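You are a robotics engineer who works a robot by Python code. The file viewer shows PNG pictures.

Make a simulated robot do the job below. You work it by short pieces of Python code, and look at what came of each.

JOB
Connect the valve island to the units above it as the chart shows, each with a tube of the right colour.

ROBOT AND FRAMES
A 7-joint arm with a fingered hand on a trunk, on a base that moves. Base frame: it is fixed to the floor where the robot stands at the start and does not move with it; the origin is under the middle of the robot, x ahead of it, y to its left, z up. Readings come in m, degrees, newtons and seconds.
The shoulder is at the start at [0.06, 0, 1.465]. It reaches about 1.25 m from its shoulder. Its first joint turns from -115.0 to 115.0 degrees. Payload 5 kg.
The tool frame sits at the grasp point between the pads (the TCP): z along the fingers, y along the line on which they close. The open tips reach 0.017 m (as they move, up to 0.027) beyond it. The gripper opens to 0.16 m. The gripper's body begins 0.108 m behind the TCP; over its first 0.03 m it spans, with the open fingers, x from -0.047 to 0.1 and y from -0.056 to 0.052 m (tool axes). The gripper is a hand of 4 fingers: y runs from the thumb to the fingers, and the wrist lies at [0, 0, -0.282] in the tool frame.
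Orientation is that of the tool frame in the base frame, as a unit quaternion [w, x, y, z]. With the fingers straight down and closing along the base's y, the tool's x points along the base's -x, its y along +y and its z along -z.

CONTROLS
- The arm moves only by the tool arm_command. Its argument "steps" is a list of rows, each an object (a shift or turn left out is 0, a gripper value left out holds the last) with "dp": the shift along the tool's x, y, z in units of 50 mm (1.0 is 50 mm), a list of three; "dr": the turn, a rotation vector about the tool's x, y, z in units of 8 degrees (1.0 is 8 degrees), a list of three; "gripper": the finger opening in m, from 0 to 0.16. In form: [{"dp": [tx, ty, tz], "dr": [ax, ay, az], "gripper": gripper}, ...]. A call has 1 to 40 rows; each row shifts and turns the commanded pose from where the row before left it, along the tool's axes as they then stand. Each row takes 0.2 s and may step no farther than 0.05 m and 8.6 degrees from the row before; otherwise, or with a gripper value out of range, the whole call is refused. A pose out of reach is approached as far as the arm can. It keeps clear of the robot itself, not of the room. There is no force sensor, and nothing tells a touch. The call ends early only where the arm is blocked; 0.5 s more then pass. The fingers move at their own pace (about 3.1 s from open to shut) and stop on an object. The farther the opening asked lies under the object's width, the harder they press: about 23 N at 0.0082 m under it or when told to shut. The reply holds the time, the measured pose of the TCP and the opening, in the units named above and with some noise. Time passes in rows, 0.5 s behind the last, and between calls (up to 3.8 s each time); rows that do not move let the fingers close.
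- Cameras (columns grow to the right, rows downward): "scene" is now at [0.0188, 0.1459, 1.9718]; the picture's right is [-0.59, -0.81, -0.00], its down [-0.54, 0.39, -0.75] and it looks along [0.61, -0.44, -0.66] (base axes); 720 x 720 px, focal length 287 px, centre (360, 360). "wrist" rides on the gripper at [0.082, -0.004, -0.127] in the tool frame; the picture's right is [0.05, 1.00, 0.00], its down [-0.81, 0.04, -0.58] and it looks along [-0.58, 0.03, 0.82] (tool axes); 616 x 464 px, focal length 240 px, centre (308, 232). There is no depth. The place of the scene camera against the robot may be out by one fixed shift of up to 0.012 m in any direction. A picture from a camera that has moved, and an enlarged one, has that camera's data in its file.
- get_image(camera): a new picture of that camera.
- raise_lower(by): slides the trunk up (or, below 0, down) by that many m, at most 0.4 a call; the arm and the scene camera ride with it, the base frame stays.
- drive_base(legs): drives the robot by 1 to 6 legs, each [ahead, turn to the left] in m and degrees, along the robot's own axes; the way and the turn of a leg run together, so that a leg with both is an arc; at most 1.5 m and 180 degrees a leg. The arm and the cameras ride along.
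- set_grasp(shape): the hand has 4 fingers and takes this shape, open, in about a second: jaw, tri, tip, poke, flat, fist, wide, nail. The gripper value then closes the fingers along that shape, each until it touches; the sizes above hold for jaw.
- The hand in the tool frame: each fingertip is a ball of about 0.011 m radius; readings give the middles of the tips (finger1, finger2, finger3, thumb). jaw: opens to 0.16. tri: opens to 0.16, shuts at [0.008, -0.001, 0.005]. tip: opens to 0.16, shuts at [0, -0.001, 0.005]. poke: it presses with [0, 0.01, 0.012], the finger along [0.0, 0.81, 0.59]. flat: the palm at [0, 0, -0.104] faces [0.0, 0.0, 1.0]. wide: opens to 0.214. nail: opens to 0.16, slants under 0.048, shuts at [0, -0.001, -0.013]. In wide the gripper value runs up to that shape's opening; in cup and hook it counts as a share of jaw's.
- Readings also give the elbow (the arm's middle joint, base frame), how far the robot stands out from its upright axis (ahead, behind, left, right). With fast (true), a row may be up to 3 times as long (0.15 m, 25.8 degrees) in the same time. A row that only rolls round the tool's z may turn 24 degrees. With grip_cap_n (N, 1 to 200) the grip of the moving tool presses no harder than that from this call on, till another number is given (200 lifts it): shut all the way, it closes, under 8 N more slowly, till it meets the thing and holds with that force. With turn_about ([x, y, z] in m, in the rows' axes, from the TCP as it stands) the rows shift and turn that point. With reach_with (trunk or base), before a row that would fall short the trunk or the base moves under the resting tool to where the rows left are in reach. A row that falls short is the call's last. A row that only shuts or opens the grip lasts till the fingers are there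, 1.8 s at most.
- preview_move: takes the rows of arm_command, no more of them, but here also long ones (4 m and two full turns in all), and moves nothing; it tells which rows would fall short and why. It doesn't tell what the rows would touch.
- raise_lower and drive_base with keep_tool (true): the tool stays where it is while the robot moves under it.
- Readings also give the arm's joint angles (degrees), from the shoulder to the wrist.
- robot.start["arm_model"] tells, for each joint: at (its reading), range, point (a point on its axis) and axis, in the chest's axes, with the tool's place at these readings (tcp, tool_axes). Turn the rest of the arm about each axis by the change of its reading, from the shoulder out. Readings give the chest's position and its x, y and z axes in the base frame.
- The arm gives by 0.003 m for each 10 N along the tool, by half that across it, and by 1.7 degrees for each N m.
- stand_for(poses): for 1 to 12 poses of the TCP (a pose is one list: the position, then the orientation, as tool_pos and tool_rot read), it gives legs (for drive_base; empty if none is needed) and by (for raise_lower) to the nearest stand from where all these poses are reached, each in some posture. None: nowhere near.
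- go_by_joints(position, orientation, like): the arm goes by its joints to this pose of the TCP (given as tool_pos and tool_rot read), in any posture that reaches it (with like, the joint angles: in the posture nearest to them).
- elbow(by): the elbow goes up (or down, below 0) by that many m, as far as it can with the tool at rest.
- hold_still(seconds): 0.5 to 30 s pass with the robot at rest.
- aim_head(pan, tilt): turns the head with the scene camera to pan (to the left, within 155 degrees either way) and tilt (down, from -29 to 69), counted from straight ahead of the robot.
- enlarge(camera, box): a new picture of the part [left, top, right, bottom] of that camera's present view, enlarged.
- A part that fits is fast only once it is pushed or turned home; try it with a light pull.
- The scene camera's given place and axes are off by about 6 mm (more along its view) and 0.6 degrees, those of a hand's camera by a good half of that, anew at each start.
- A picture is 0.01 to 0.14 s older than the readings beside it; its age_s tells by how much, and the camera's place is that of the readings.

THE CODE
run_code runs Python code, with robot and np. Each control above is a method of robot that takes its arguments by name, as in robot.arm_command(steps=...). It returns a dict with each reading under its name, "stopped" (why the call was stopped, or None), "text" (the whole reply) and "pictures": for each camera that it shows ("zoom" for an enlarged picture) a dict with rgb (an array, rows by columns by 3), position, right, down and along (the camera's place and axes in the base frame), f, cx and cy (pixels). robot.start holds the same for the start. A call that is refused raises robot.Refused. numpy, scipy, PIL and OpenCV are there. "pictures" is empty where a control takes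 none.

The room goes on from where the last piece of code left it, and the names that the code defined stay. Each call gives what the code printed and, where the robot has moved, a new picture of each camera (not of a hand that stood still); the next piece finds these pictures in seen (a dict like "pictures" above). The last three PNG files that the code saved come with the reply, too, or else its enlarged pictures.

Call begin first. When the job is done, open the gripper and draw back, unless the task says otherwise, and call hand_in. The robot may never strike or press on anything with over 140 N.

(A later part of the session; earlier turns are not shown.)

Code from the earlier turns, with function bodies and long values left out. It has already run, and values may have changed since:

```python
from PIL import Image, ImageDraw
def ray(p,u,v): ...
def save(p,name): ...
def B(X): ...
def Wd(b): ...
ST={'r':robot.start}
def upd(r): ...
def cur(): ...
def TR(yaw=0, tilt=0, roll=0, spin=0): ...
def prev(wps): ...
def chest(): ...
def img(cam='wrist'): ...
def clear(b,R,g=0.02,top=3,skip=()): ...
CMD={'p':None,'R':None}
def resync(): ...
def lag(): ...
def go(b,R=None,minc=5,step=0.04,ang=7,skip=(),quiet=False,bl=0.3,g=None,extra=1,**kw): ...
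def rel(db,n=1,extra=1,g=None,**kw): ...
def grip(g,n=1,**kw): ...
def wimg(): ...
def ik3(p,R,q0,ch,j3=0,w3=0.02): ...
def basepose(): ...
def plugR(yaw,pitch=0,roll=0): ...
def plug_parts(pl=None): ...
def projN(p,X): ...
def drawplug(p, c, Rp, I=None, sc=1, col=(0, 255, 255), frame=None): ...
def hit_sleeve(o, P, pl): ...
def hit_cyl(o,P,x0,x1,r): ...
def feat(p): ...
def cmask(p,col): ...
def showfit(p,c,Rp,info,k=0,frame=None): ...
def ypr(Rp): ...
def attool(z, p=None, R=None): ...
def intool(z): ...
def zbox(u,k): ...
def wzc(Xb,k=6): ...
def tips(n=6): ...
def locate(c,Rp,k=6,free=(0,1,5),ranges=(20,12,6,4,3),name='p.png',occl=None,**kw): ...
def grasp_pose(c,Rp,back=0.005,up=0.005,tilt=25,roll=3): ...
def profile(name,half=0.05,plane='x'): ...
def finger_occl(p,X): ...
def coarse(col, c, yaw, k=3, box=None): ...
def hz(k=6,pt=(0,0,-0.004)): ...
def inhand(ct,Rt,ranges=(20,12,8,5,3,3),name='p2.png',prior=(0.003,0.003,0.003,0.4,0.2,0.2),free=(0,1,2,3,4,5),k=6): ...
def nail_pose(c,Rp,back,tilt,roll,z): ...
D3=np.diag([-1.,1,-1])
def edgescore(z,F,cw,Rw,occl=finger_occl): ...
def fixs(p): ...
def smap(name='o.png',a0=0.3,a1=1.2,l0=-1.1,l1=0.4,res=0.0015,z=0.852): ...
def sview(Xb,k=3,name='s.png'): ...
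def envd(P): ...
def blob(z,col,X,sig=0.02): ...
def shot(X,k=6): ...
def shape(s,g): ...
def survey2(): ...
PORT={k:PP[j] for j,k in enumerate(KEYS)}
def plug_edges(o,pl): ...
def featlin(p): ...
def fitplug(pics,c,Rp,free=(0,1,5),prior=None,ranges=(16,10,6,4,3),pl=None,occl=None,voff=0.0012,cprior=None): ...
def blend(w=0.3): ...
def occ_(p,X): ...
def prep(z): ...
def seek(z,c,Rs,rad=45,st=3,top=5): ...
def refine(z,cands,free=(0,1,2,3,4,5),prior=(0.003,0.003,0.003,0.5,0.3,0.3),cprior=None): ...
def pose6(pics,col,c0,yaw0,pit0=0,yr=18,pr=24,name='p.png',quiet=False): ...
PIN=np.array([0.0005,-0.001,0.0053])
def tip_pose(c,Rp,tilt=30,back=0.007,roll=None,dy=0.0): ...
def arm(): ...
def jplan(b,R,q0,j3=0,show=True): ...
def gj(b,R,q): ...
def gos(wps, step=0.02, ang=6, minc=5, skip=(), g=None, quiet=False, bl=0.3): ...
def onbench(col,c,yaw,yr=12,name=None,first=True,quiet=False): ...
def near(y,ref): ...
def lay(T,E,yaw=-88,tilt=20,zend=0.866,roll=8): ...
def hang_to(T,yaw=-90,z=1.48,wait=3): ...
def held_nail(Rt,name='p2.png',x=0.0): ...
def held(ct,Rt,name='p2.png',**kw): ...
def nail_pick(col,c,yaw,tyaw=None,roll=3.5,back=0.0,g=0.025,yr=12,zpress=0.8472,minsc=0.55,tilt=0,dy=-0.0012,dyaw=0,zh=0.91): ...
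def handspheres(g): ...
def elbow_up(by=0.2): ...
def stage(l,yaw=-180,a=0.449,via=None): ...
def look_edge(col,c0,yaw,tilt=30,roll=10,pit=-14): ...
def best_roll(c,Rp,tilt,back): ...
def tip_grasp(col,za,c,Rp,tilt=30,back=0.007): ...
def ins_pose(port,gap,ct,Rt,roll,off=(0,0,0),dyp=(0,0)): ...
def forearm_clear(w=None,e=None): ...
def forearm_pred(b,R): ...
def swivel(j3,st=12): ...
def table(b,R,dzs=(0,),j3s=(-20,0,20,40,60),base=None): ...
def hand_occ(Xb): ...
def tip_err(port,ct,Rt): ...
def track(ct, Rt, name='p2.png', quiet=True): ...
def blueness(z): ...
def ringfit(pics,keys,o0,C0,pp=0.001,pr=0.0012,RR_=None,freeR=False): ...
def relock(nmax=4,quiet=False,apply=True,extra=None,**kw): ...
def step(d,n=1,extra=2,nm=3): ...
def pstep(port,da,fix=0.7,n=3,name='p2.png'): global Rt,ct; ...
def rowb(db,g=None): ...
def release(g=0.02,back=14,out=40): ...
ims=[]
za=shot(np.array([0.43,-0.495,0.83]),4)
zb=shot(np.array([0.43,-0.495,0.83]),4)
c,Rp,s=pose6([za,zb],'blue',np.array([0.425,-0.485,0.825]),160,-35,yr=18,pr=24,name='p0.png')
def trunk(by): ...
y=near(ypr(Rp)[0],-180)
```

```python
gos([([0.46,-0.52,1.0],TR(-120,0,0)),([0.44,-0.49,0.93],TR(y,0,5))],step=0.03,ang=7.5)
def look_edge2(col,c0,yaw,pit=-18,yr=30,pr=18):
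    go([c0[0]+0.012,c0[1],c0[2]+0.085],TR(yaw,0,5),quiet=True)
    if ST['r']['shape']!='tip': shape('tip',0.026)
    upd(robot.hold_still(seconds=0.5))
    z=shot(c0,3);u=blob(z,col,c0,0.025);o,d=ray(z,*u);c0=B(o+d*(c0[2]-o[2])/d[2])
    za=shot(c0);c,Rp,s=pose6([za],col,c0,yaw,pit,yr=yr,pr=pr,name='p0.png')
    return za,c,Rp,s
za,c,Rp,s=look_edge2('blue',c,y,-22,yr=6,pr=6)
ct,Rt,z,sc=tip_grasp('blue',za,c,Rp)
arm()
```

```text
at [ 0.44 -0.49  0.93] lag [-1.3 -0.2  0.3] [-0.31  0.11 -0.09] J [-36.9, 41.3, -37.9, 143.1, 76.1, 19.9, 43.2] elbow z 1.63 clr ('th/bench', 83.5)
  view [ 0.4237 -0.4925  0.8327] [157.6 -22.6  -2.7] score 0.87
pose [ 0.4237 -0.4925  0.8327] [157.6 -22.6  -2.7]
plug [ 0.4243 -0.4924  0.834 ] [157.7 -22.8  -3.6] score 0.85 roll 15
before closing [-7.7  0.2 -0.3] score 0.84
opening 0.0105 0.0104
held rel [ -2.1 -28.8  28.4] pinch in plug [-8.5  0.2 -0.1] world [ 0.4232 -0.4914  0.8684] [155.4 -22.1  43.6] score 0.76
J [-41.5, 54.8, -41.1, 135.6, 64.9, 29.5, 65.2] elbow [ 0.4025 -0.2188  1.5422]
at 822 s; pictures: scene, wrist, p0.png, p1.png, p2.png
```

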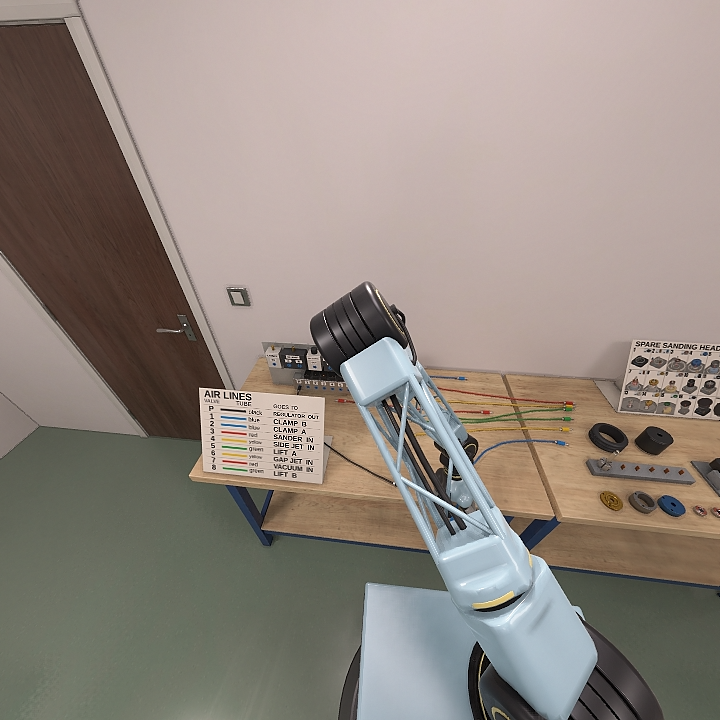

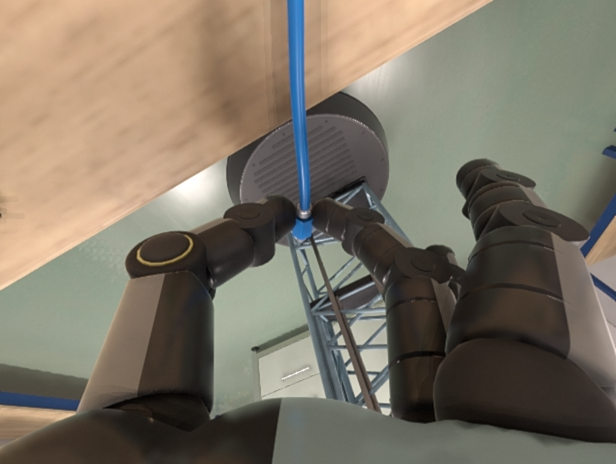

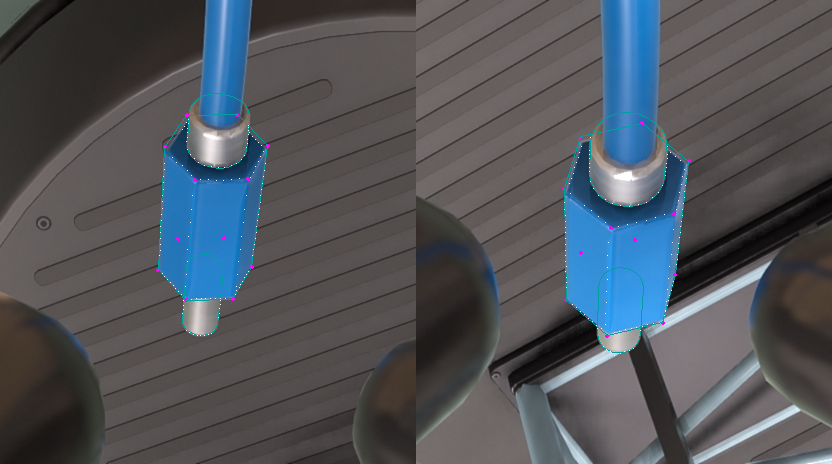

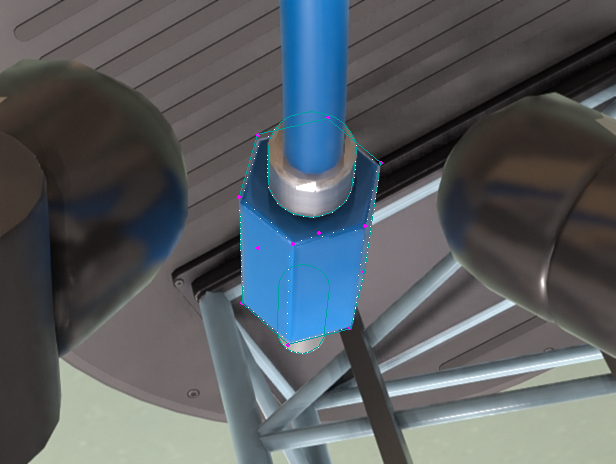

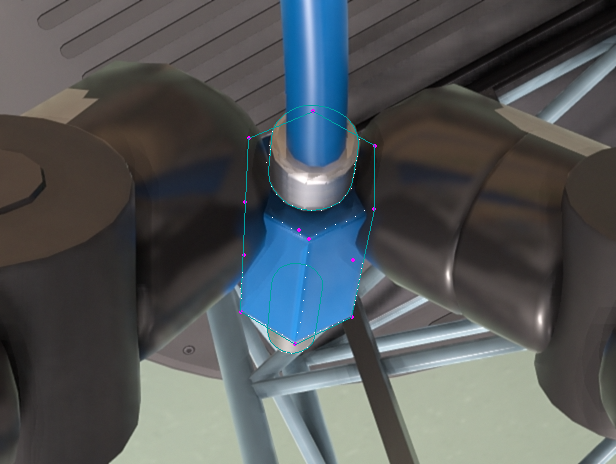

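```python
def intilt(t,back=0.0075):
    Rt_=D3@plugR(0,-t,30);return PIN+back*Rt_[:,0],Rt_
c_,R_=intilt(25)
for port in ['1','3','6']:
    for ro in (36,42,48,54):
        b,R=ins_pose(port,-0.015,c_,R_,ro);b2,R2=ins_pose(port,0.012,c_,R_,ro)
        print(port,ro,clear(b,R,0.012,3),clear(b2,R2,0.012,2))
b,R=ins_pose('1',0.012,c_,R_,42);table(b,R,dzs=(0,-0.17),j3s=(0,20,40))
b,R=ins_pose('6',0.012,c_,R_,48);table(b,R,dzs=(0,-0.17),j3s=(-20,0,20,40))
```

```text
1 36 [('f3/units', 2.2), ('th/island', 6.8), ('f2/island', 7.0)] [('wrist/chart', 9.3), ('f3/island', 20.4)]
1 42 [('f3/units', -0.6), ('th/island', 6.8), ('f2/island', 7.0)] [('wrist/chart', 11.6), ('f3/units', 20.1)]
1 48 [('f3/units', -2.7), ('th/island', 6.8), ('f2/island', 7.0)] [('th/bench', 15.8), ('f3/units', 16.2)]
1 54 [('f3/units', -5.2), ('th/island', 6.8), ('f2/island', 7.0)] [('th/bench', 7.9), ('f3/units', 12.9)]
3 36 [('f3/valves', -8.4), ('f3/units', 2.2), ('th/island', 6.9)] [('f3/valves', 13.3), ('f3/island', 20.1)]
3 42 [('f3/valves', -1.6), ('f3/units', -0.6), ('th/island', 6.9)] [('f3/valves', 14.9), ('f3/units', 20.1)]
3 48 [('f3/units', -2.6), ('f3/valves', 4.4), ('th/island', 6.9)] [('th/bench', 15.8), ('f3/units', 16.3)]
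3 54 [('f3/units', -5.2), ('th/island', 6.9), ('f2/island', 7.0)] [('th/bench', 7.9), ('f3/units', 12.9)]
6 36 [('f3/valves', -8.4), ('f3/units', 2.3), ('th/island', 6.9)] [('f3/valves', 13.4), ('f3/island', 20.2)]
6 42 [('f3/valves', -1.6), ('f3/units', -0.5), ('th/island', 6.9)] [('f3/valves', 15.0), ('f3/units', 20.1)]
6 48 [('f3/units', -2.6), ('f3/valves', 4.4), ('th/island', 6.9)] [('th/bench', 15.8), ('f3/units', 16.3)]
6 54 [('f3/units', -5.2), ('th/island', 6.9), ('f2/island', 7.1)] [('th/bench', 7.9), ('f3/units', 12.9)]
dz 0 [ -29.   65.   -0.   81.  121.   21. -165.] e 0.00 elbow [ 0.48 -0.25  1.45] ('chart', 13.5)
dz 0 [ -16.   67.   20.   81.  134.   11. -193.] e 0.00 elbow [ 0.52 -0.33  1.43] ('chart', 22.6)
dz 0 [  -5.   74.   40.   81. -151.    8.   76.] e 0.00 elbow [ 0.55 -0.41  1.39] ('chart', 26.7)
dz -0.17 [ -29.   51.   -0.   86.   94.   18. -137.] e 0.00 elbow [ 0.42 -0.28  1.39] ('chart', 9.9)
dz -0.17 [ -16.   52.   20.   86.   81.    7. -135.] e 0.00 elbow [ 0.46 -0.35  1.38] ('chart', 19.1)
dz -0.17 [ -4.  58.  40.  86. -76.   6.  10.] e 0.00 elbow [ 0.5  -0.42  1.34] ('chart', 24.4)
dz 0 [ -29.   64.  -20.   94.  124.   50. -164.] e 0.00 elbow [ 0.48 -0.27  1.46] ('units', 126.8)
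dz 0 [ -14.   62.   -0.   94.  119.   38. -175.] e 0.00 elbow [ 0.51 -0.36  1.47] ('units', 125.0)
dz 0 [   0.   64.   20.   94.  118.   25. -188.] e 0.00 elbow [ 0.53 -0.47  1.46] ('units', 123.8)
dz 0 [  14.   72.   40.   94.  132.   12. -217.] e 0.00 elbow [ 0.55 -0.57  1.4 ] ('units', 123.2)
dz -0.17 [ -29.   48.  -20.  100.  110.   45. -152.] e 0.00 elbow [ 0.42 -0.3   1.41] ('units', 130.2)
dz -0.17 [ -14.   46.   -0.  100.  105.   34. -158.] e 0.00 elbow [ 0.44 -0.38  1.43] ('units', 128.9)
dz -0.17 [   0.   48.   20.  100.  101.   22. -163.] e 0.00 elbow [ 0.46 -0.47  1.41] ('units', 127.7)
dz -0.17 [  14.   54.   40.  100.   99.    9. -171.] e 0.00 elbow [ 0.49 -0.55  1.38] ('units', 126.5)
at 822 s; pictures: none, as the robot has not moved
```

```python
for t in (25,30,35,40):
    c_,R_=intilt(t)
    for port,ros in (('1',(36,42)),('4',(44,48,52)),('GAP',(45,55,65))):
        for ro in ros:
            b,R=ins_pose(port,-0.015,c_,R_,ro);b2,R2=ins_pose(port,0.012,c_,R_,ro)
            print(t,port,ro,clear(b,R,0.012,3),clear(b2,R2,0.012,1))
```

```text
25 1 36 [('f3/units', 2.2), ('th/island', 6.8), ('f2/island', 7.0)] [('wrist/chart', 9.3)]
25 1 42 [('f3/units', -0.6), ('th/island', 6.8), ('f2/island', 7.0)] [('wrist/chart', 11.6)]
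25 4 44 [('f3/units', -1.3), ('f3/valves', 0.5), ('th/island', 6.9)] [('f3/valves', 15.7)]
25 4 48 [('f3/units', -2.6), ('f3/valves', 4.4), ('th/island', 6.9)] [('th/bench', 15.8)]
25 4 52 [('f3/units', -4.5), ('th/island', 6.9), ('f2/island', 7.0)] [('th/bench', 10.5)]
25 GAP 45 [('f3/nip', -8.8), ('th/units', 6.9), ('f2/units', 7.1)] [('f3/units', 17.3)]
25 GAP 55 [('f3/nip', -3.1), ('th/units', 6.9), ('f2/units', 7.1)] [('f3/nip', 19.2)]
25 GAP 65 [('f3/nip', 2.9), ('th/units', 6.9), ('f2/units', 7.1)] [('f3/nip', 21.2)]
30 1 36 [('f3/units', 4.5), ('f2/island', 6.9), ('th/island', 6.9)] [('wrist/chart', -15.0)]
30 1 42 [('f3/units', 1.2), ('f2/island', 6.9), ('th/island', 6.9)] [('wrist/chart', -13.6)]
30 4 44 [('f3/units', 0.1), ('f3/valves', 2.2), ('f2/island', 7.0)] [('f3/valves', 17.7)]
30 4 48 [('f3/units', -1.8), ('f3/valves', 5.9), ('f2/island', 7.0)] [('th/bench', 14.4)]
30 4 52 [('f3/units', -3.2), ('f2/island', 7.0), ('th/island', 7.0)] [('th/bench', 9.2)]
30 GAP 45 [('f3/nip', -7.4), ('f2/units', 7.0), ('th/units', 7.0)] [('f3/units', 19.4)]
30 GAP 55 [('f3/nip', -1.4), ('f2/units', 7.0), ('th/units', 7.0)] [('f3/nip', 20.8)]
30 GAP 65 [('f3/nip', 4.1), ('f2/units', 7.0), ('th/units', 7.0)] [('f3/nip', 22.9)]
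35 1 36 [('wrist/chart', -11.5), ('f3/units', 6.3), ('f2/island', 6.9)] [('wrist/chart', -38.2)]
35 1 42 [('wrist/chart', -12.7), ('f3/units', 2.6), ('f2/island', 6.9)] [('wrist/chart', -38.4)]
35 4 44 [('f3/units', 1.7), ('f3/valves', 3.7), ('f2/island', 7.0)] [('cam/chart', 13.9)]
35 4 48 [('f3/units', 0.2), ('f2/island', 7.0), ('th/island', 7.1)] [('th/bench', 12.7)]
35 4 52 [('f3/units', -1.2), ('f2/island', 7.0), ('th/island', 7.1)] [('th/bench', 7.7)]
35 GAP 45 [('f3/nip', -5.5), ('f2/units', 7.0), ('th/units', 7.2)] [('f3/nip', 21.2)]
35 GAP 55 [('f3/nip', 0.3), ('f2/units', 7.0), ('th/units', 7.2)] [('f3/nip', 22.7)]
35 GAP 65 [('f3/nip', 5.4), ('f2/units', 7.0), ('th/units', 7.2)] [('f3/nip', 24.7)]
40 1 36 [('wrist/chart', -33.7), ('f2/island', 6.9), ('th/island', 7.2)] [('wrist/chart', -60.3)]
40 1 42 [('wrist/chart', -35.9), ('f3/units', 4.8), ('f2/island', 6.9)] [('wrist/chart', -62.5)]
40 4 44 [('f3/units', 4.0), ('f3/valves', 5.3), ('f2/island', 7.0)] [('cam/chart', 5.9)]
40 4 48 [('f3/units', 1.3), ('f2/island', 7.0), ('th/island', 7.2)] [('cam/chart', 5.6)]
40 4 52 [('f3/units', -0.9), ('th/bench', 6.0), ('f2/island', 7.0)] [('cam/chart', 5.4)]
40 GAP 45 [('f3/nip', -3.3), ('f2/units', 7.0), ('th/units', 7.3)] [('f3/nip', 23.1)]
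40 GAP 55 [('f3/nip', 2.2), ('f2/units', 7.0), ('th/units', 7.3)] [('cam/chart', 23.1)]
40 GAP 65 [('f3/nip', 6.8), ('f2/units', 7.0), ('th/units', 7.3)] [('cam/chart', 22.2)]
at 822 s; pictures: none, as the robot has not moved
```

```python
gos([([0.45,-0.51,0.98],TR(-185,10,5)),([0.52,-0.58,1.12],TR(-130,10,0)),([0.60,-0.66,1.30],TR(-90,20,0))],step=0.02,ang=6)
elbow_up(0.15)
gos([([0.60,-0.66,1.49],TR(-70,30,0)),([0.60,-0.48,1.49],TR(-20,30,0))],step=0.012,ang=4)
upd(robot.hold_still(seconds=3))
ct,Rt,z,sc=track(ct,Rt,'p2.png',quiet=False);arm()
```

```text
at [ 0.6  -0.66  1.3 ] lag [-1.7 -0.7  1.8] [ 0.18  0.09 -0.07] J [-41.1, 15.1, -58.3, 112.1, -7.7, 54.9, -10.5] elbow z 1.76 clr ('th/bench', 36.5)
elbow None [-33.8, 12.8, -49.0, 112.1, -11.9, 55.5, -6.6] [ 0.1988 -0.4335  1.7606] [-0.6 -1.3  0.4]
at [ 0.6  -0.48  1.49] lag [-0.8 -1.8  0.1] [-0.02 -0.22 -0.  ] J [-53.7, -15.7, -37.2, 112.5, -32.1, 58.3, -41.5] elbow z 1.77 clr ('f3/wall', 405.9)
held rel [ -1.9 -29.9  26.7] pinch [-9.2 -0.4 -1.6] score 0.62
J [-53.7, -15.7, -37.2, 112.5, -32.0, 58.3, -41.4] elbow [ 0.0333 -0.5853  1.7693]
at 839 s; pictures: scene, wrist, p2.png
```

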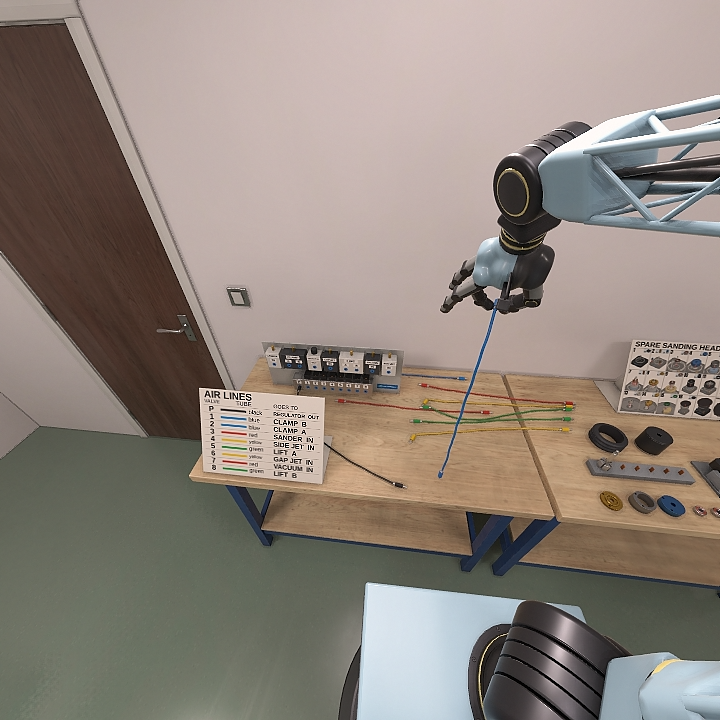

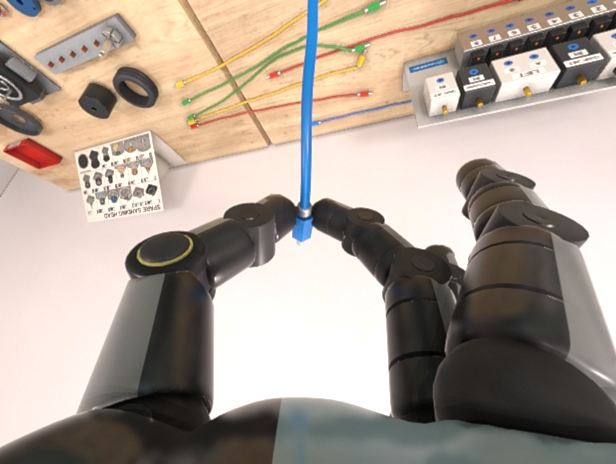

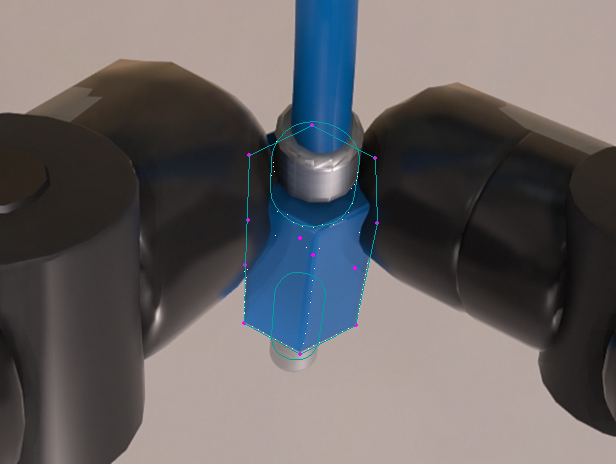

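```python
c_,R_=intilt(24,0.008)
ct,Rt,z,sc=held(c_,R_,'p2.png',pr=6,yr=4,rr=(-10,0,10),rad=30)
S=fixs(img('scene'))
o,d=ray(S,440,474);print(B(o+d*(0.93-o[2])/d[2]))
print(prev([(Wd([0.66,-0.40,1.35]),TR(-10,28,10))]))
```

```text
held rel [ -2.4 -23.2  26.1] pinch in plug [-8.7  0.3  0.1] world [ 0.6095 -0.4857  1.486 ] [-22.2   6.9  27.3] score 0.73
[ 0.5266 -0.4574  0.93  ]
every row is in reach
fingertips at the last pose, as now bent (base frame): [[0.545, -0.468, 1.349], [0.533, -0.555, 1.347], [0.59, -0.496, 1.376], [0.519, -0.581, 1.344]]
at 845 s; pictures: scene, wrist, p2.png
```

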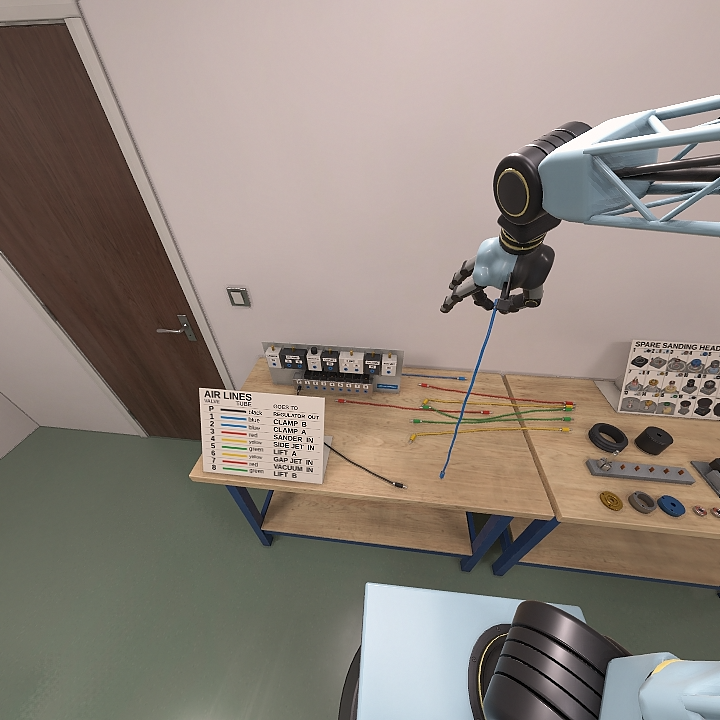

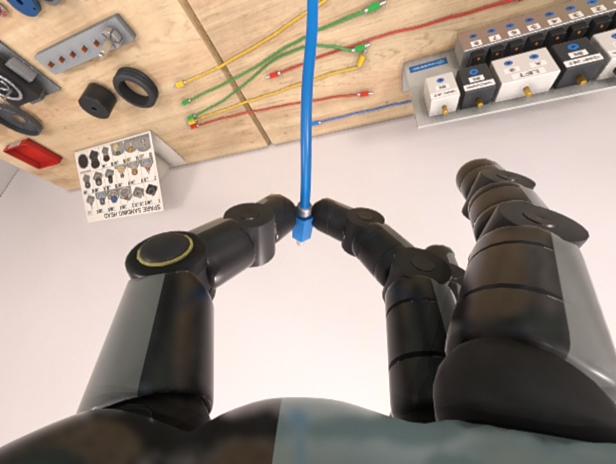

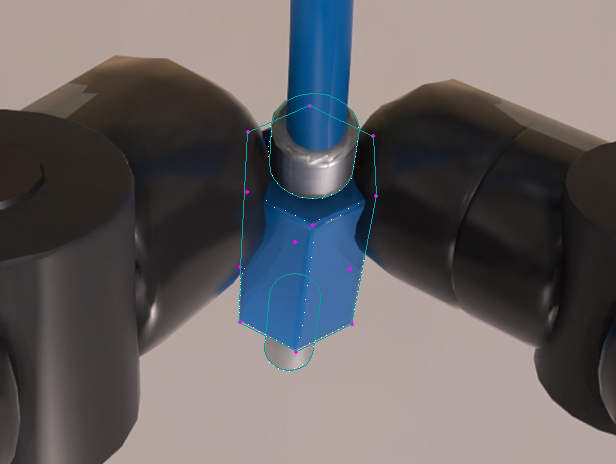

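```python
RO=38
b,R=ins_pose('1',0.012,ct,Rt,RO);print(b,clear(b,R,0.012))
gos([([0.63,-0.47,1.47],TR(-15,30,0)),([0.655,-0.435,1.41],TR(-10,28,3)),([0.69,-0.36,1.30],TR(-5,25,10)),([0.745,-0.26,1.15],TR(0,23,20))],step=0.015,ang=4)
r=upd(robot.raise_lower(by=-0.17,keep_tool=True));print(r['stopped'],lag(),B(chest()[0]));arm()
```

```text
[0.8442 0.0655 0.8983] [('wrist/chart', 17.4), ('th/bench', 24.0), ('f3/island', 24.4)]
at [ 0.745 -0.26   1.15 ] lag [-0.7 -1.6 -2.4] [-0.14  0.12 -0.1 ] J [-29.9, 26.4, -21.0, 114.3, 60.6, 24.2, -124.6] elbow z 1.71 clr ('f1/chart', 113.9)
None (array([ 0.2, -2.1, -1. ]), array([-0.1 ,  0.09, -0.07])) [ 0.0086 -0.4876  1.1092]
J [-41.9, 16.3, -34.8, 105.8, 37.2, 38.9, -99.3] elbow [ 0.2122 -0.3862  1.5804]
at 859 s; pictures: scene, wrist
```

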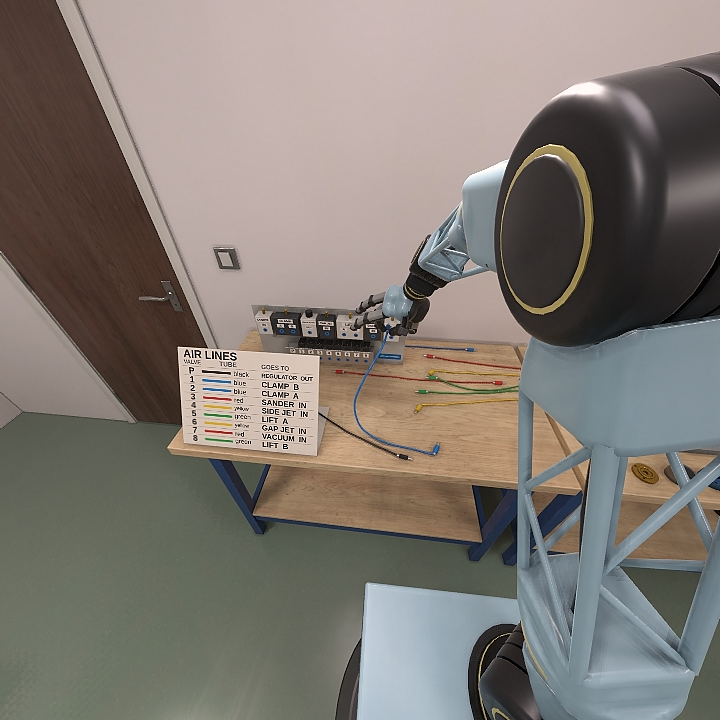

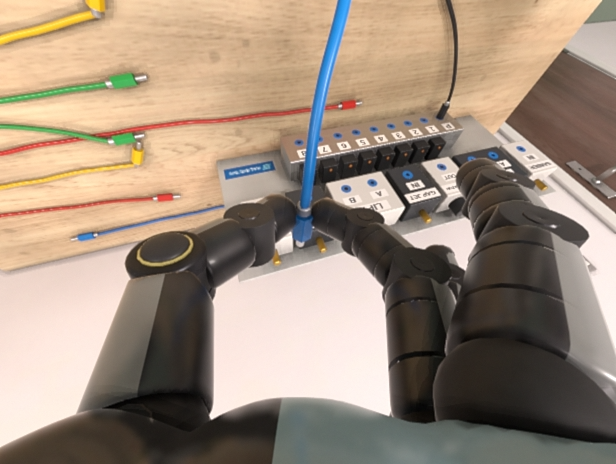

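```python
gos([([0.79,-0.19,1.05],TR(0,23,28)),([0.825,-0.10,0.97],R)],step=0.015,ang=4)
print(forearm_clear())
swivel(22)
r=relock()
ct,Rt,z,sc=track(ct,Rt,'p2.png',quiet=False)
b,R=ins_pose('1',0.010,ct,Rt,RO)
for f in (0.33,0.66,1):
    bb=B(CMD['p'])+(b-B(CMD['p']))*f;print(bb,clear(bb,R,0.012,2),forearm_pred(bb,R))
```

```text
at [ 0.825 -0.1    0.97 ] lag [ 0.3  0.2 -2.3] [-0.04 -0.03 -0.1 ] J [-25.3, 37.8, -9.3, 99.5, 83.3, 28.8, -135.4] elbow z 1.48 clr ('f3/units', 31.8)
('chart', 148.1)
J [-4.3, 38.9, 19.5, 99.2, 59.8, 15.2, -122.1] elbow [ 0.4091 -0.4403  1.4738]
(array([0.3, 1.4, 0.7]), array([-0.11, -0.1 , -0.24])) ('chart', 153.9)
rings {'LA': 60, 'LB': 60, '5': 26, '4': 31, '3': 60, '2': 60, '1': 59} hand off by [-0.5  0.2  0.1] [-0.08 -0.07 -0.09] dR -0.01
held rel [ -2.3 -21.8  24.7] pinch [-8.8  0.4  0.3] score 0.80
[ 0.8318 -0.0452  0.946 ] [('f3/units', 24.8), ('cam/chart', 31.8)] (('chart', 105.0), array([ -11.,   43.,   16.,   94.,   58.,   16., -117.]))
[0.8389 0.0093 0.9227] [('f3/units', 18.4), ('cam/chart', 31.7)] (('chart', 59.1), array([ -17.,   47.,   13.,   89.,   58.,   15., -114.]))
[0.8463 0.0655 0.8986] [('f3/units', 22.4), ('f3/island', 22.7)] (('chart', 22.3), array([ -23.,   51.,   10.,   82.,   57.,   15., -109.]))
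at 866 s; pictures: scene, wrist, p2.png
```

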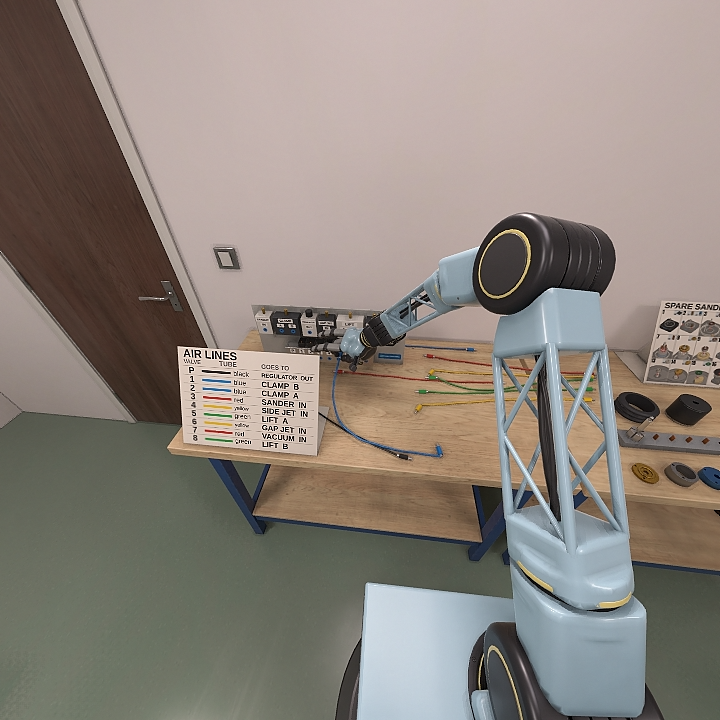

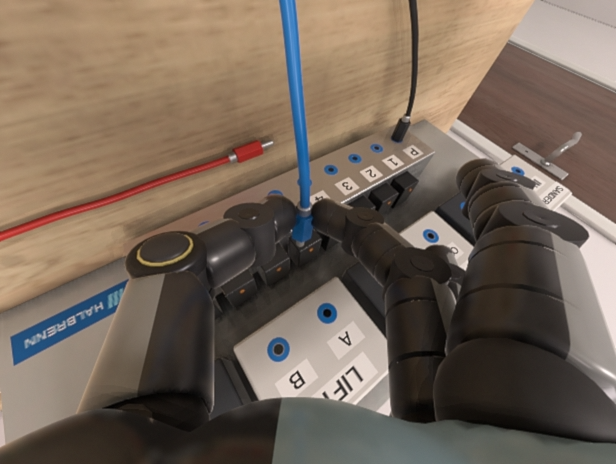

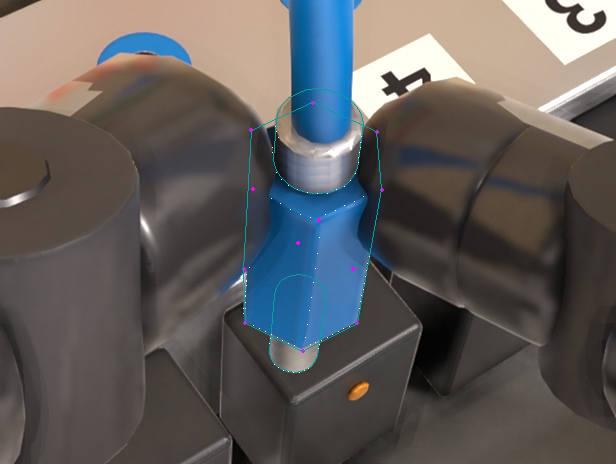

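```python
def align(port,ro,gap=0.003,n=4,tol=0.6):
    global ct,Rt
    for i in range(n):
        r=relock(nmax=3,quiet=True);ct,Rt,z,sc=track(ct,Rt,'p2.png')
        e,ang=tip_err(port,ct,Rt)
        print('align',port,'dev',None if r is None else np.round(r[2]*1000,1),'tip',e,ang,'rel',ypr(D3@Rt),'sc %.2f'%sc,forearm_clear())
        if r is None or sc<0.5: raise Exception('no lock')
        if np.hypot(e[1],e[2])<tol and abs(e[0]+gap*1000)<1.6 and np.abs(ang).max()<1.5: return True
        if i==n-1: break
        if np.abs(ang).max()>1.0:
            b,R=ins_pose(port,gap,ct,Rt,ro);go(b,R,minc=-3,step=0.006,bl=0,quiet=True,extra=2)
        else: rel((np.array([-gap*1000,0,0])-e)/1000,n=2,extra=2)
    return False
go(b,R,step=0.012,bl=0)
print(forearm_clear())
align('1',RO)
```

```text
at [0.8463 0.0655 0.8986] lag [-1.8 -0.7 -1.8] [ 0.1   0.04 -0.04] J [-22.3, 51.4, 10.9, 82.7, 54.9, 13.9, -107.6] clr ('f3/units', 18.2)
('chart', 22.8)
align 1 dev [-3.   0.1 -0.5] tip [-12.79   0.7   -0.92] [ 0.9 -0.3] rel [ -1.8 -22.6  24.6] sc 0.78 ('chart', 20.5)
align 1 dev [ 1.8 -0.1 -0.2] tip [-0.84  0.11 -0.32] [ 0.9 -0.3] rel [ -1.8 -22.5  24.4] sc 0.80 ('chart', 28.7)
align 1 dev [ 0.8  0.4 -0.3] tip [-1.9   0.52 -0.4 ] [ 0.9 -0.2] rel [ -1.7 -22.4  24.3] sc 0.79 ('chart', 27.2)
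align 1 dev [ 0.6 -0.2  0.1] tip [-2.16 -0.26  0.  ] [ 0.7 -0.2] rel [ -1.8 -22.4  24. ] sc 0.79 ('chart', 27.6)
at 873 s; pictures: scene, wrist, p2.png
```

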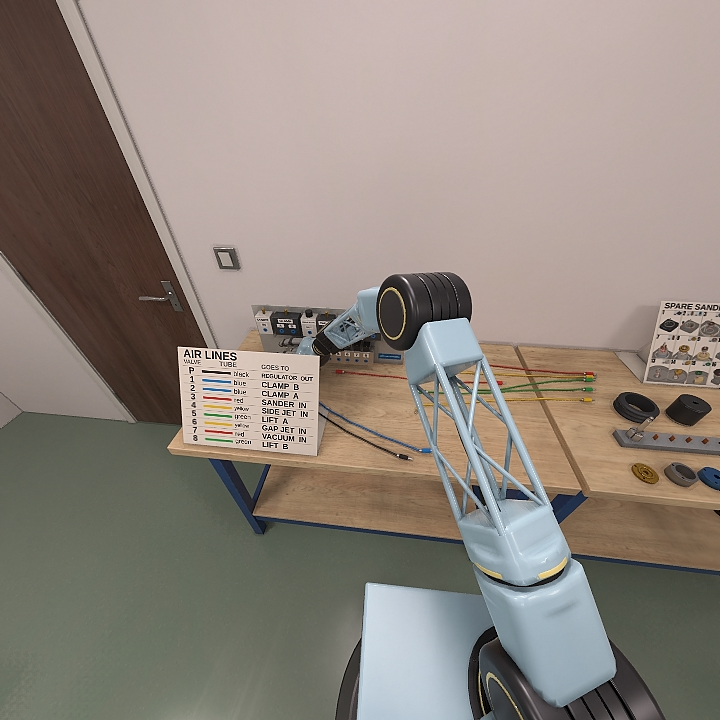

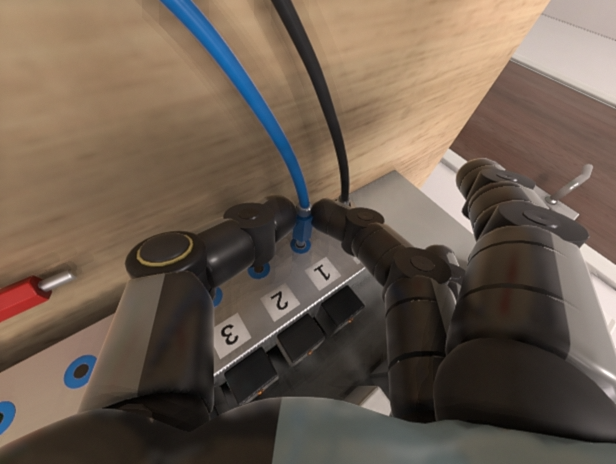

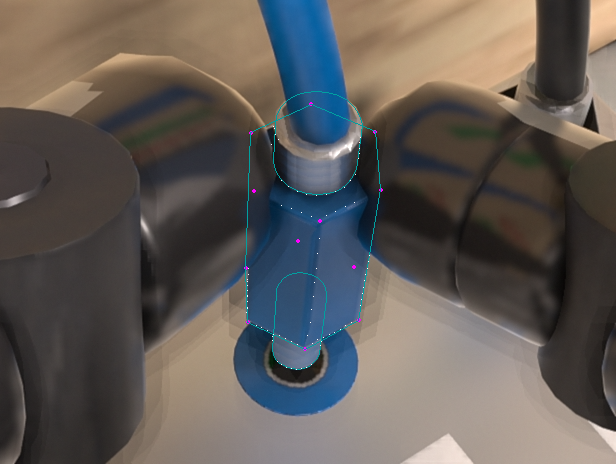

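```python
def pstep(port,da,fix=0.7,n=3,name='p2.png'):
    global ct,Rt
    e,ang=tip_err(port,ct,Rt);a0=B(CMD['p'])[0]
    rel(np.array([da,-fix*e[1],-fix*e[2]])/1000,n=n,extra=2)
    r=relock(nmax=3,quiet=True)
    ct,Rt,z,sc=track(ct,Rt,name,quiet=True);e,ang=tip_err(port,ct,Rt)
    print('push %.1f'%da,'dev',None if r is None else np.round(r[2]*1000,1),'tip',e,ang,'rel',ypr(D3@Rt),'pinch',np.round(Rt.T@(PIN-ct)*1000,1),'sc %.2f'%sc,'op',ST['r']['opening'])
    return (B(CMD['p'])[0]-a0)*1000,e,ang
m,e,ang=pstep('1',6.5)
if m>4.5 and np.abs(ang).max()<3:
    m,e,ang=pstep('1',6,fix=0.5)
    if m>3: m,e,ang=pstep('1',5,fix=0.3)
```

```text
push 6.5 dev [-0.4  0.1 -0.1] tip [ 3.93  0.34 -0.32] [ 1.1 -0.6] rel [ -1.7 -22.9  24.6] pinch [-9.9  0.8  1. ] sc 0.77 op 0.01
push 6.0 dev [-1.3  0.6  0.3] tip [ 8.39  0.3  -0.21] [ 0.5 -1.1] rel [ -2.6 -22.8  23.7] pinch [-9.7  0.8  0.9] sc 0.68 op 0.01
push 5.0 dev [-2.5  0.1 -0.5] tip [10.49  0.06 -0.27] [ 0.2 -0.7] rel [ -2.6 -22.2  23.2] pinch [-9.2  0.7  0.8] sc 0.73 op 0.01
at 877 s; pictures: scene, wrist, p2.png
```

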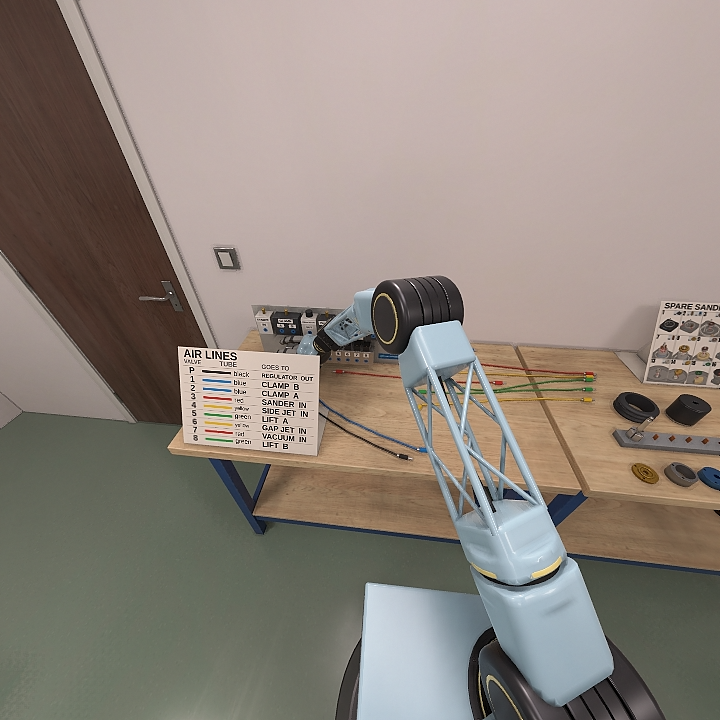

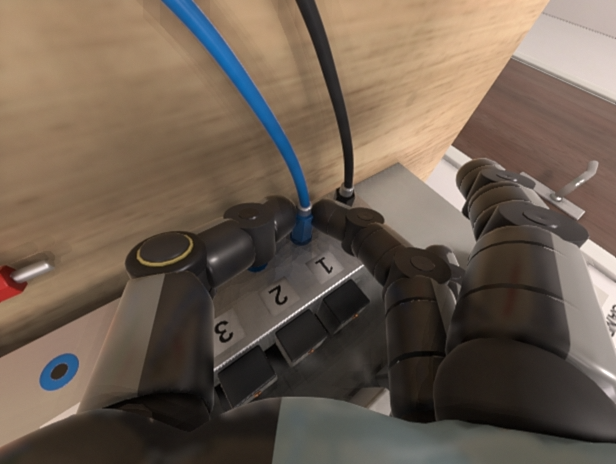

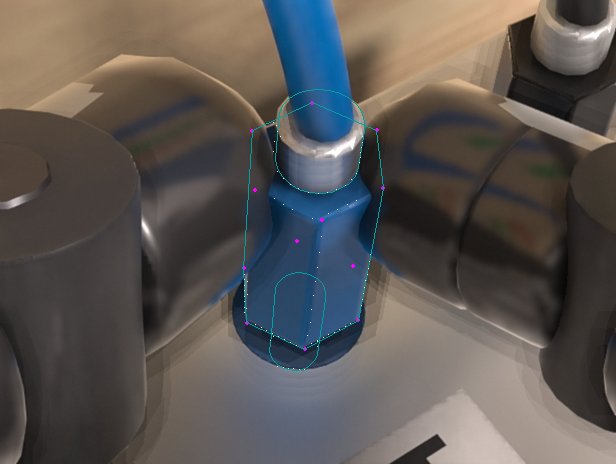

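```python
m,e,ang=pstep('1',3,fix=0)
m,e,ang=pstep('1',2.5,fix=0,name='p1.png')
m,e,ang=pstep('1',2,fix=0)
print(ST['r']['fingertips'],clear(B(CMD['p']),CMD['R'],0.012))
```

```text
push 3.0 dev [-0.   0.1  0.2] tip [13.03  0.03 -0.21] [ 0.3 -1.2] rel [ -2.8 -22.5  23. ] pinch [-8.8  0.7  0.6] sc 0.67 op 0.01
push 2.5 dev [-0.8  0.1 -0. ] tip [14.37 -0.04 -0.31] [ 0.1 -1.4] rel [ -3.1 -22.6  23.2] pinch [-8.4  0.7  0.5] sc 0.69 op 0.01
push 2.0 dev [-1.7  0.2 -0.2] tip [14.31 -0.15 -0.23] [-0.1 -1.1] rel [ -3.1 -22.1  23.2] pinch [-8.1  0.6  0.3] sc 0.69 op 0.01
[[0.0298, 0.0951, 0.0043], [-0.0005, 0.013, 0.0061], [-0.0299, 0.0945, 0.0033], [0.0004, -0.0169, 0.0033]] [('f3/units', 1.7), ('th/island', 7.4), ('f2/island', 8.9)]
at 880 s; pictures: scene, wrist, p1.png, p2.png
```

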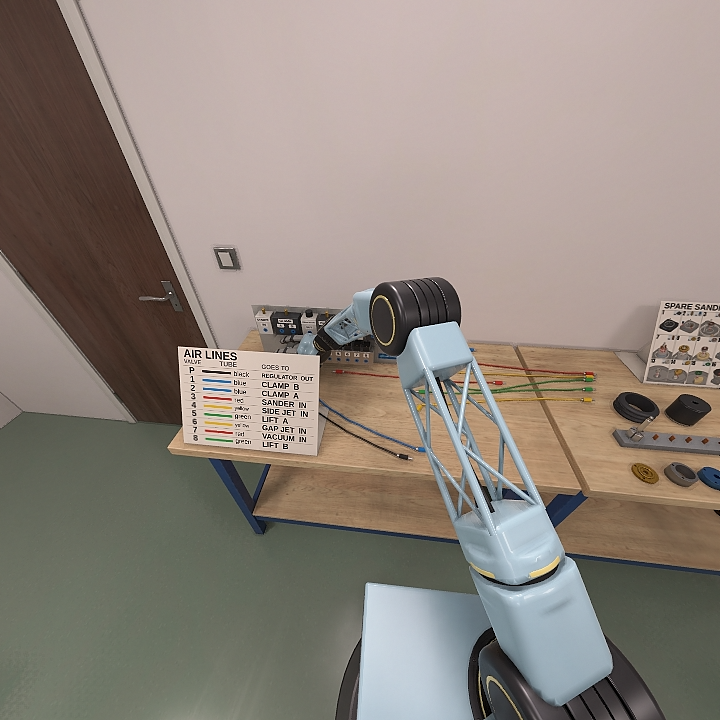

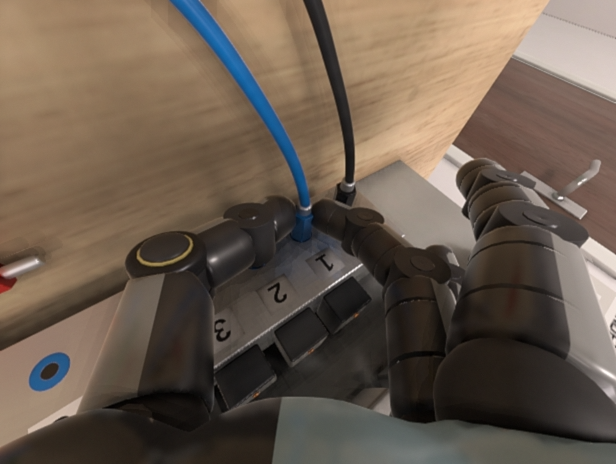

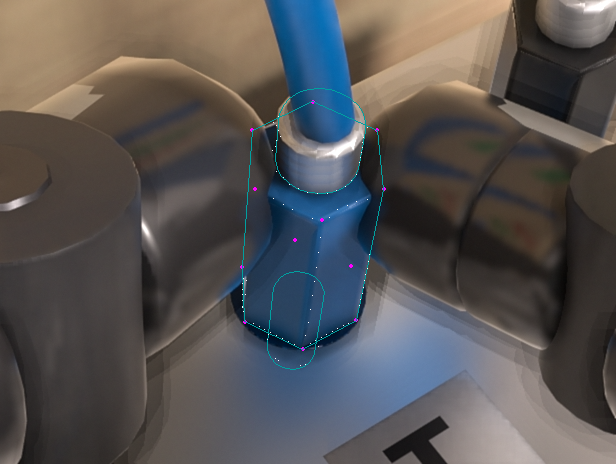

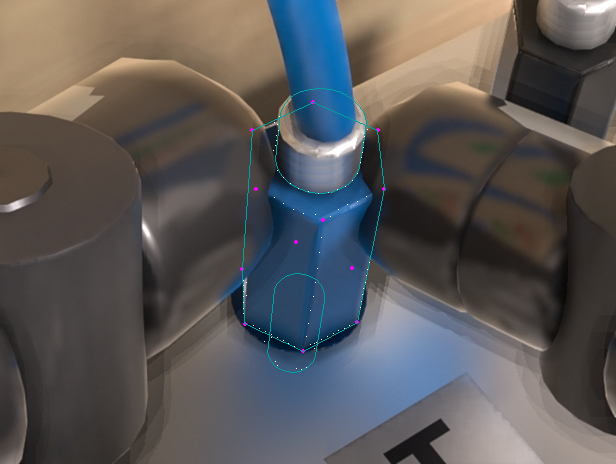

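```python
m,e,ang=pstep('1',-6.5,fix=0,name='p1.png')
m,e,ang=pstep('1',-3,fix=0)
```

```text
push -6.5 dev [ 5.7 -0.4  0.2] tip [13.81 -1.43  1.72] [-1.1  1.1] rel [ -2.5 -20.   25.7] pinch [-8.4  0.4 -0.1] sc 0.69 op 0.01
push -3.0 dev [ 2.3 -0.9  0.1] tip [12.92 -1.29  2.08] [0.7 1.1] rel [ -1.1 -21.4  29.3] pinch [-8.2  0.1 -0.3] sc 0.68 op 0.0099
at 882 s; pictures: scene, wrist, p1.png, p2.png
```

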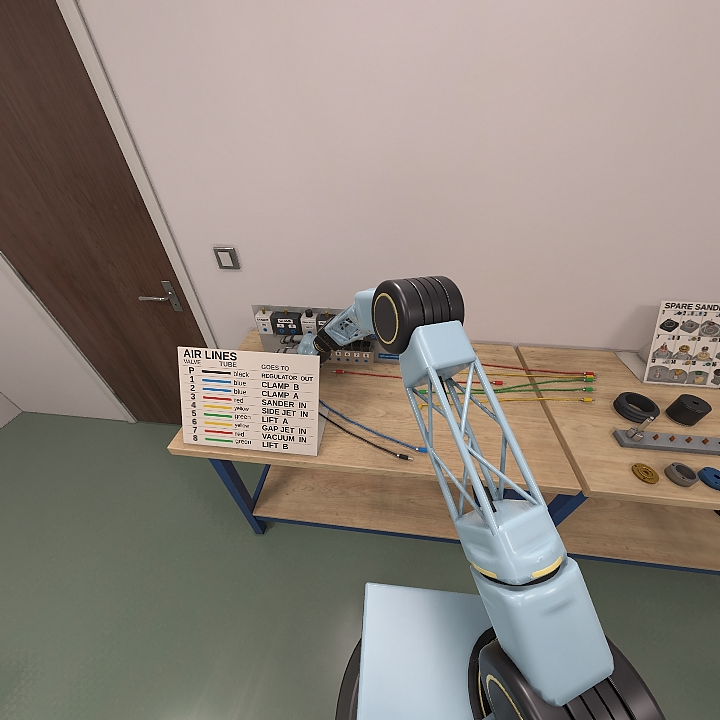

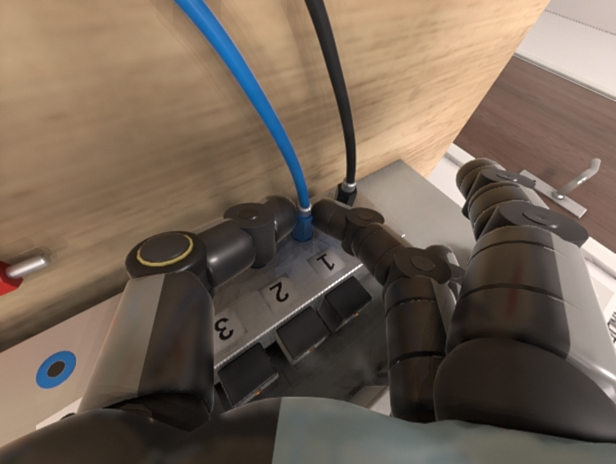

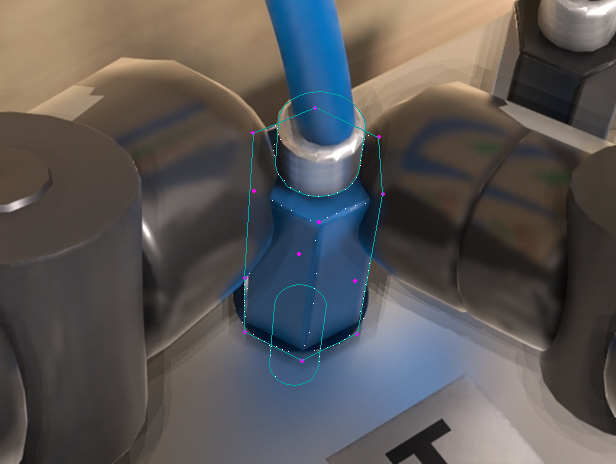

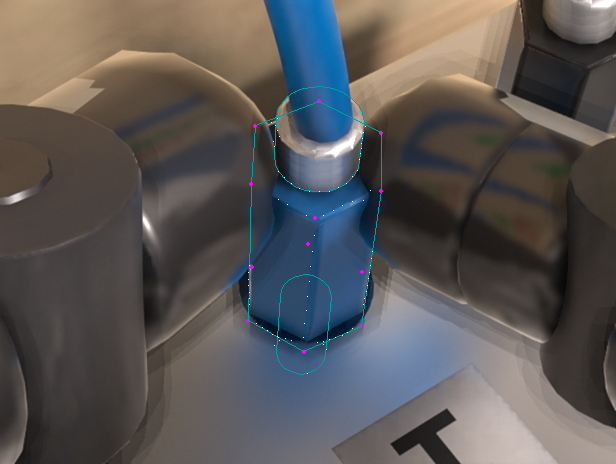

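```python
b0=B(CMD['p']);R0=CMD['R'].copy()
release()
r=relock()
z=shot(PORT['1']-[0.012,0,0],4);save(z,'p1.png')
gos([(b0+np.array([-40,-80,80])/1000,R0),(b0+np.array([-70,-230,130])/1000,R0),(np.array([0.80,-0.40,1.10]),TR(0,20,10)),(np.array([0.92,-0.58,1.08]),TR(0,25,0))])
arm()
save(img('wrist'),'p2.png')
```

```text
[[0.0292, 0.1248, -0.0146], [0.0003, 0.0198, 0.0056], [-0.0296, 0.1244, -0.0142], [-0.0004, -0.0236, 0.0046]] (array([-1.1, -0.9,  0.5]), array([ 0.06, -0.07, -0.08]))
rings {'1': 28, 'P': 9, 'REG': 60, 'SAN': 45} hand off by [-1.4 -0.   1.1] [ 0.02 -0.   -0.18] dR -0.00
at [ 0.92 -0.58  1.08] lag [ 3.6 -1.5 -1. ] [0.25 0.22 0.36] J [-1.1, 34.2, -14.3, 82.9, 18.3, 40.2, -109.9] elbow z 1.50 clr ('f3/units', 24.9)
J [-1.1, 34.2, -14.3, 82.9, 18.3, 40.2, -109.9] elbow [ 0.3843 -0.4863  1.4989]
at 892 s; pictures: scene, wrist, p1.png, p2.png
```

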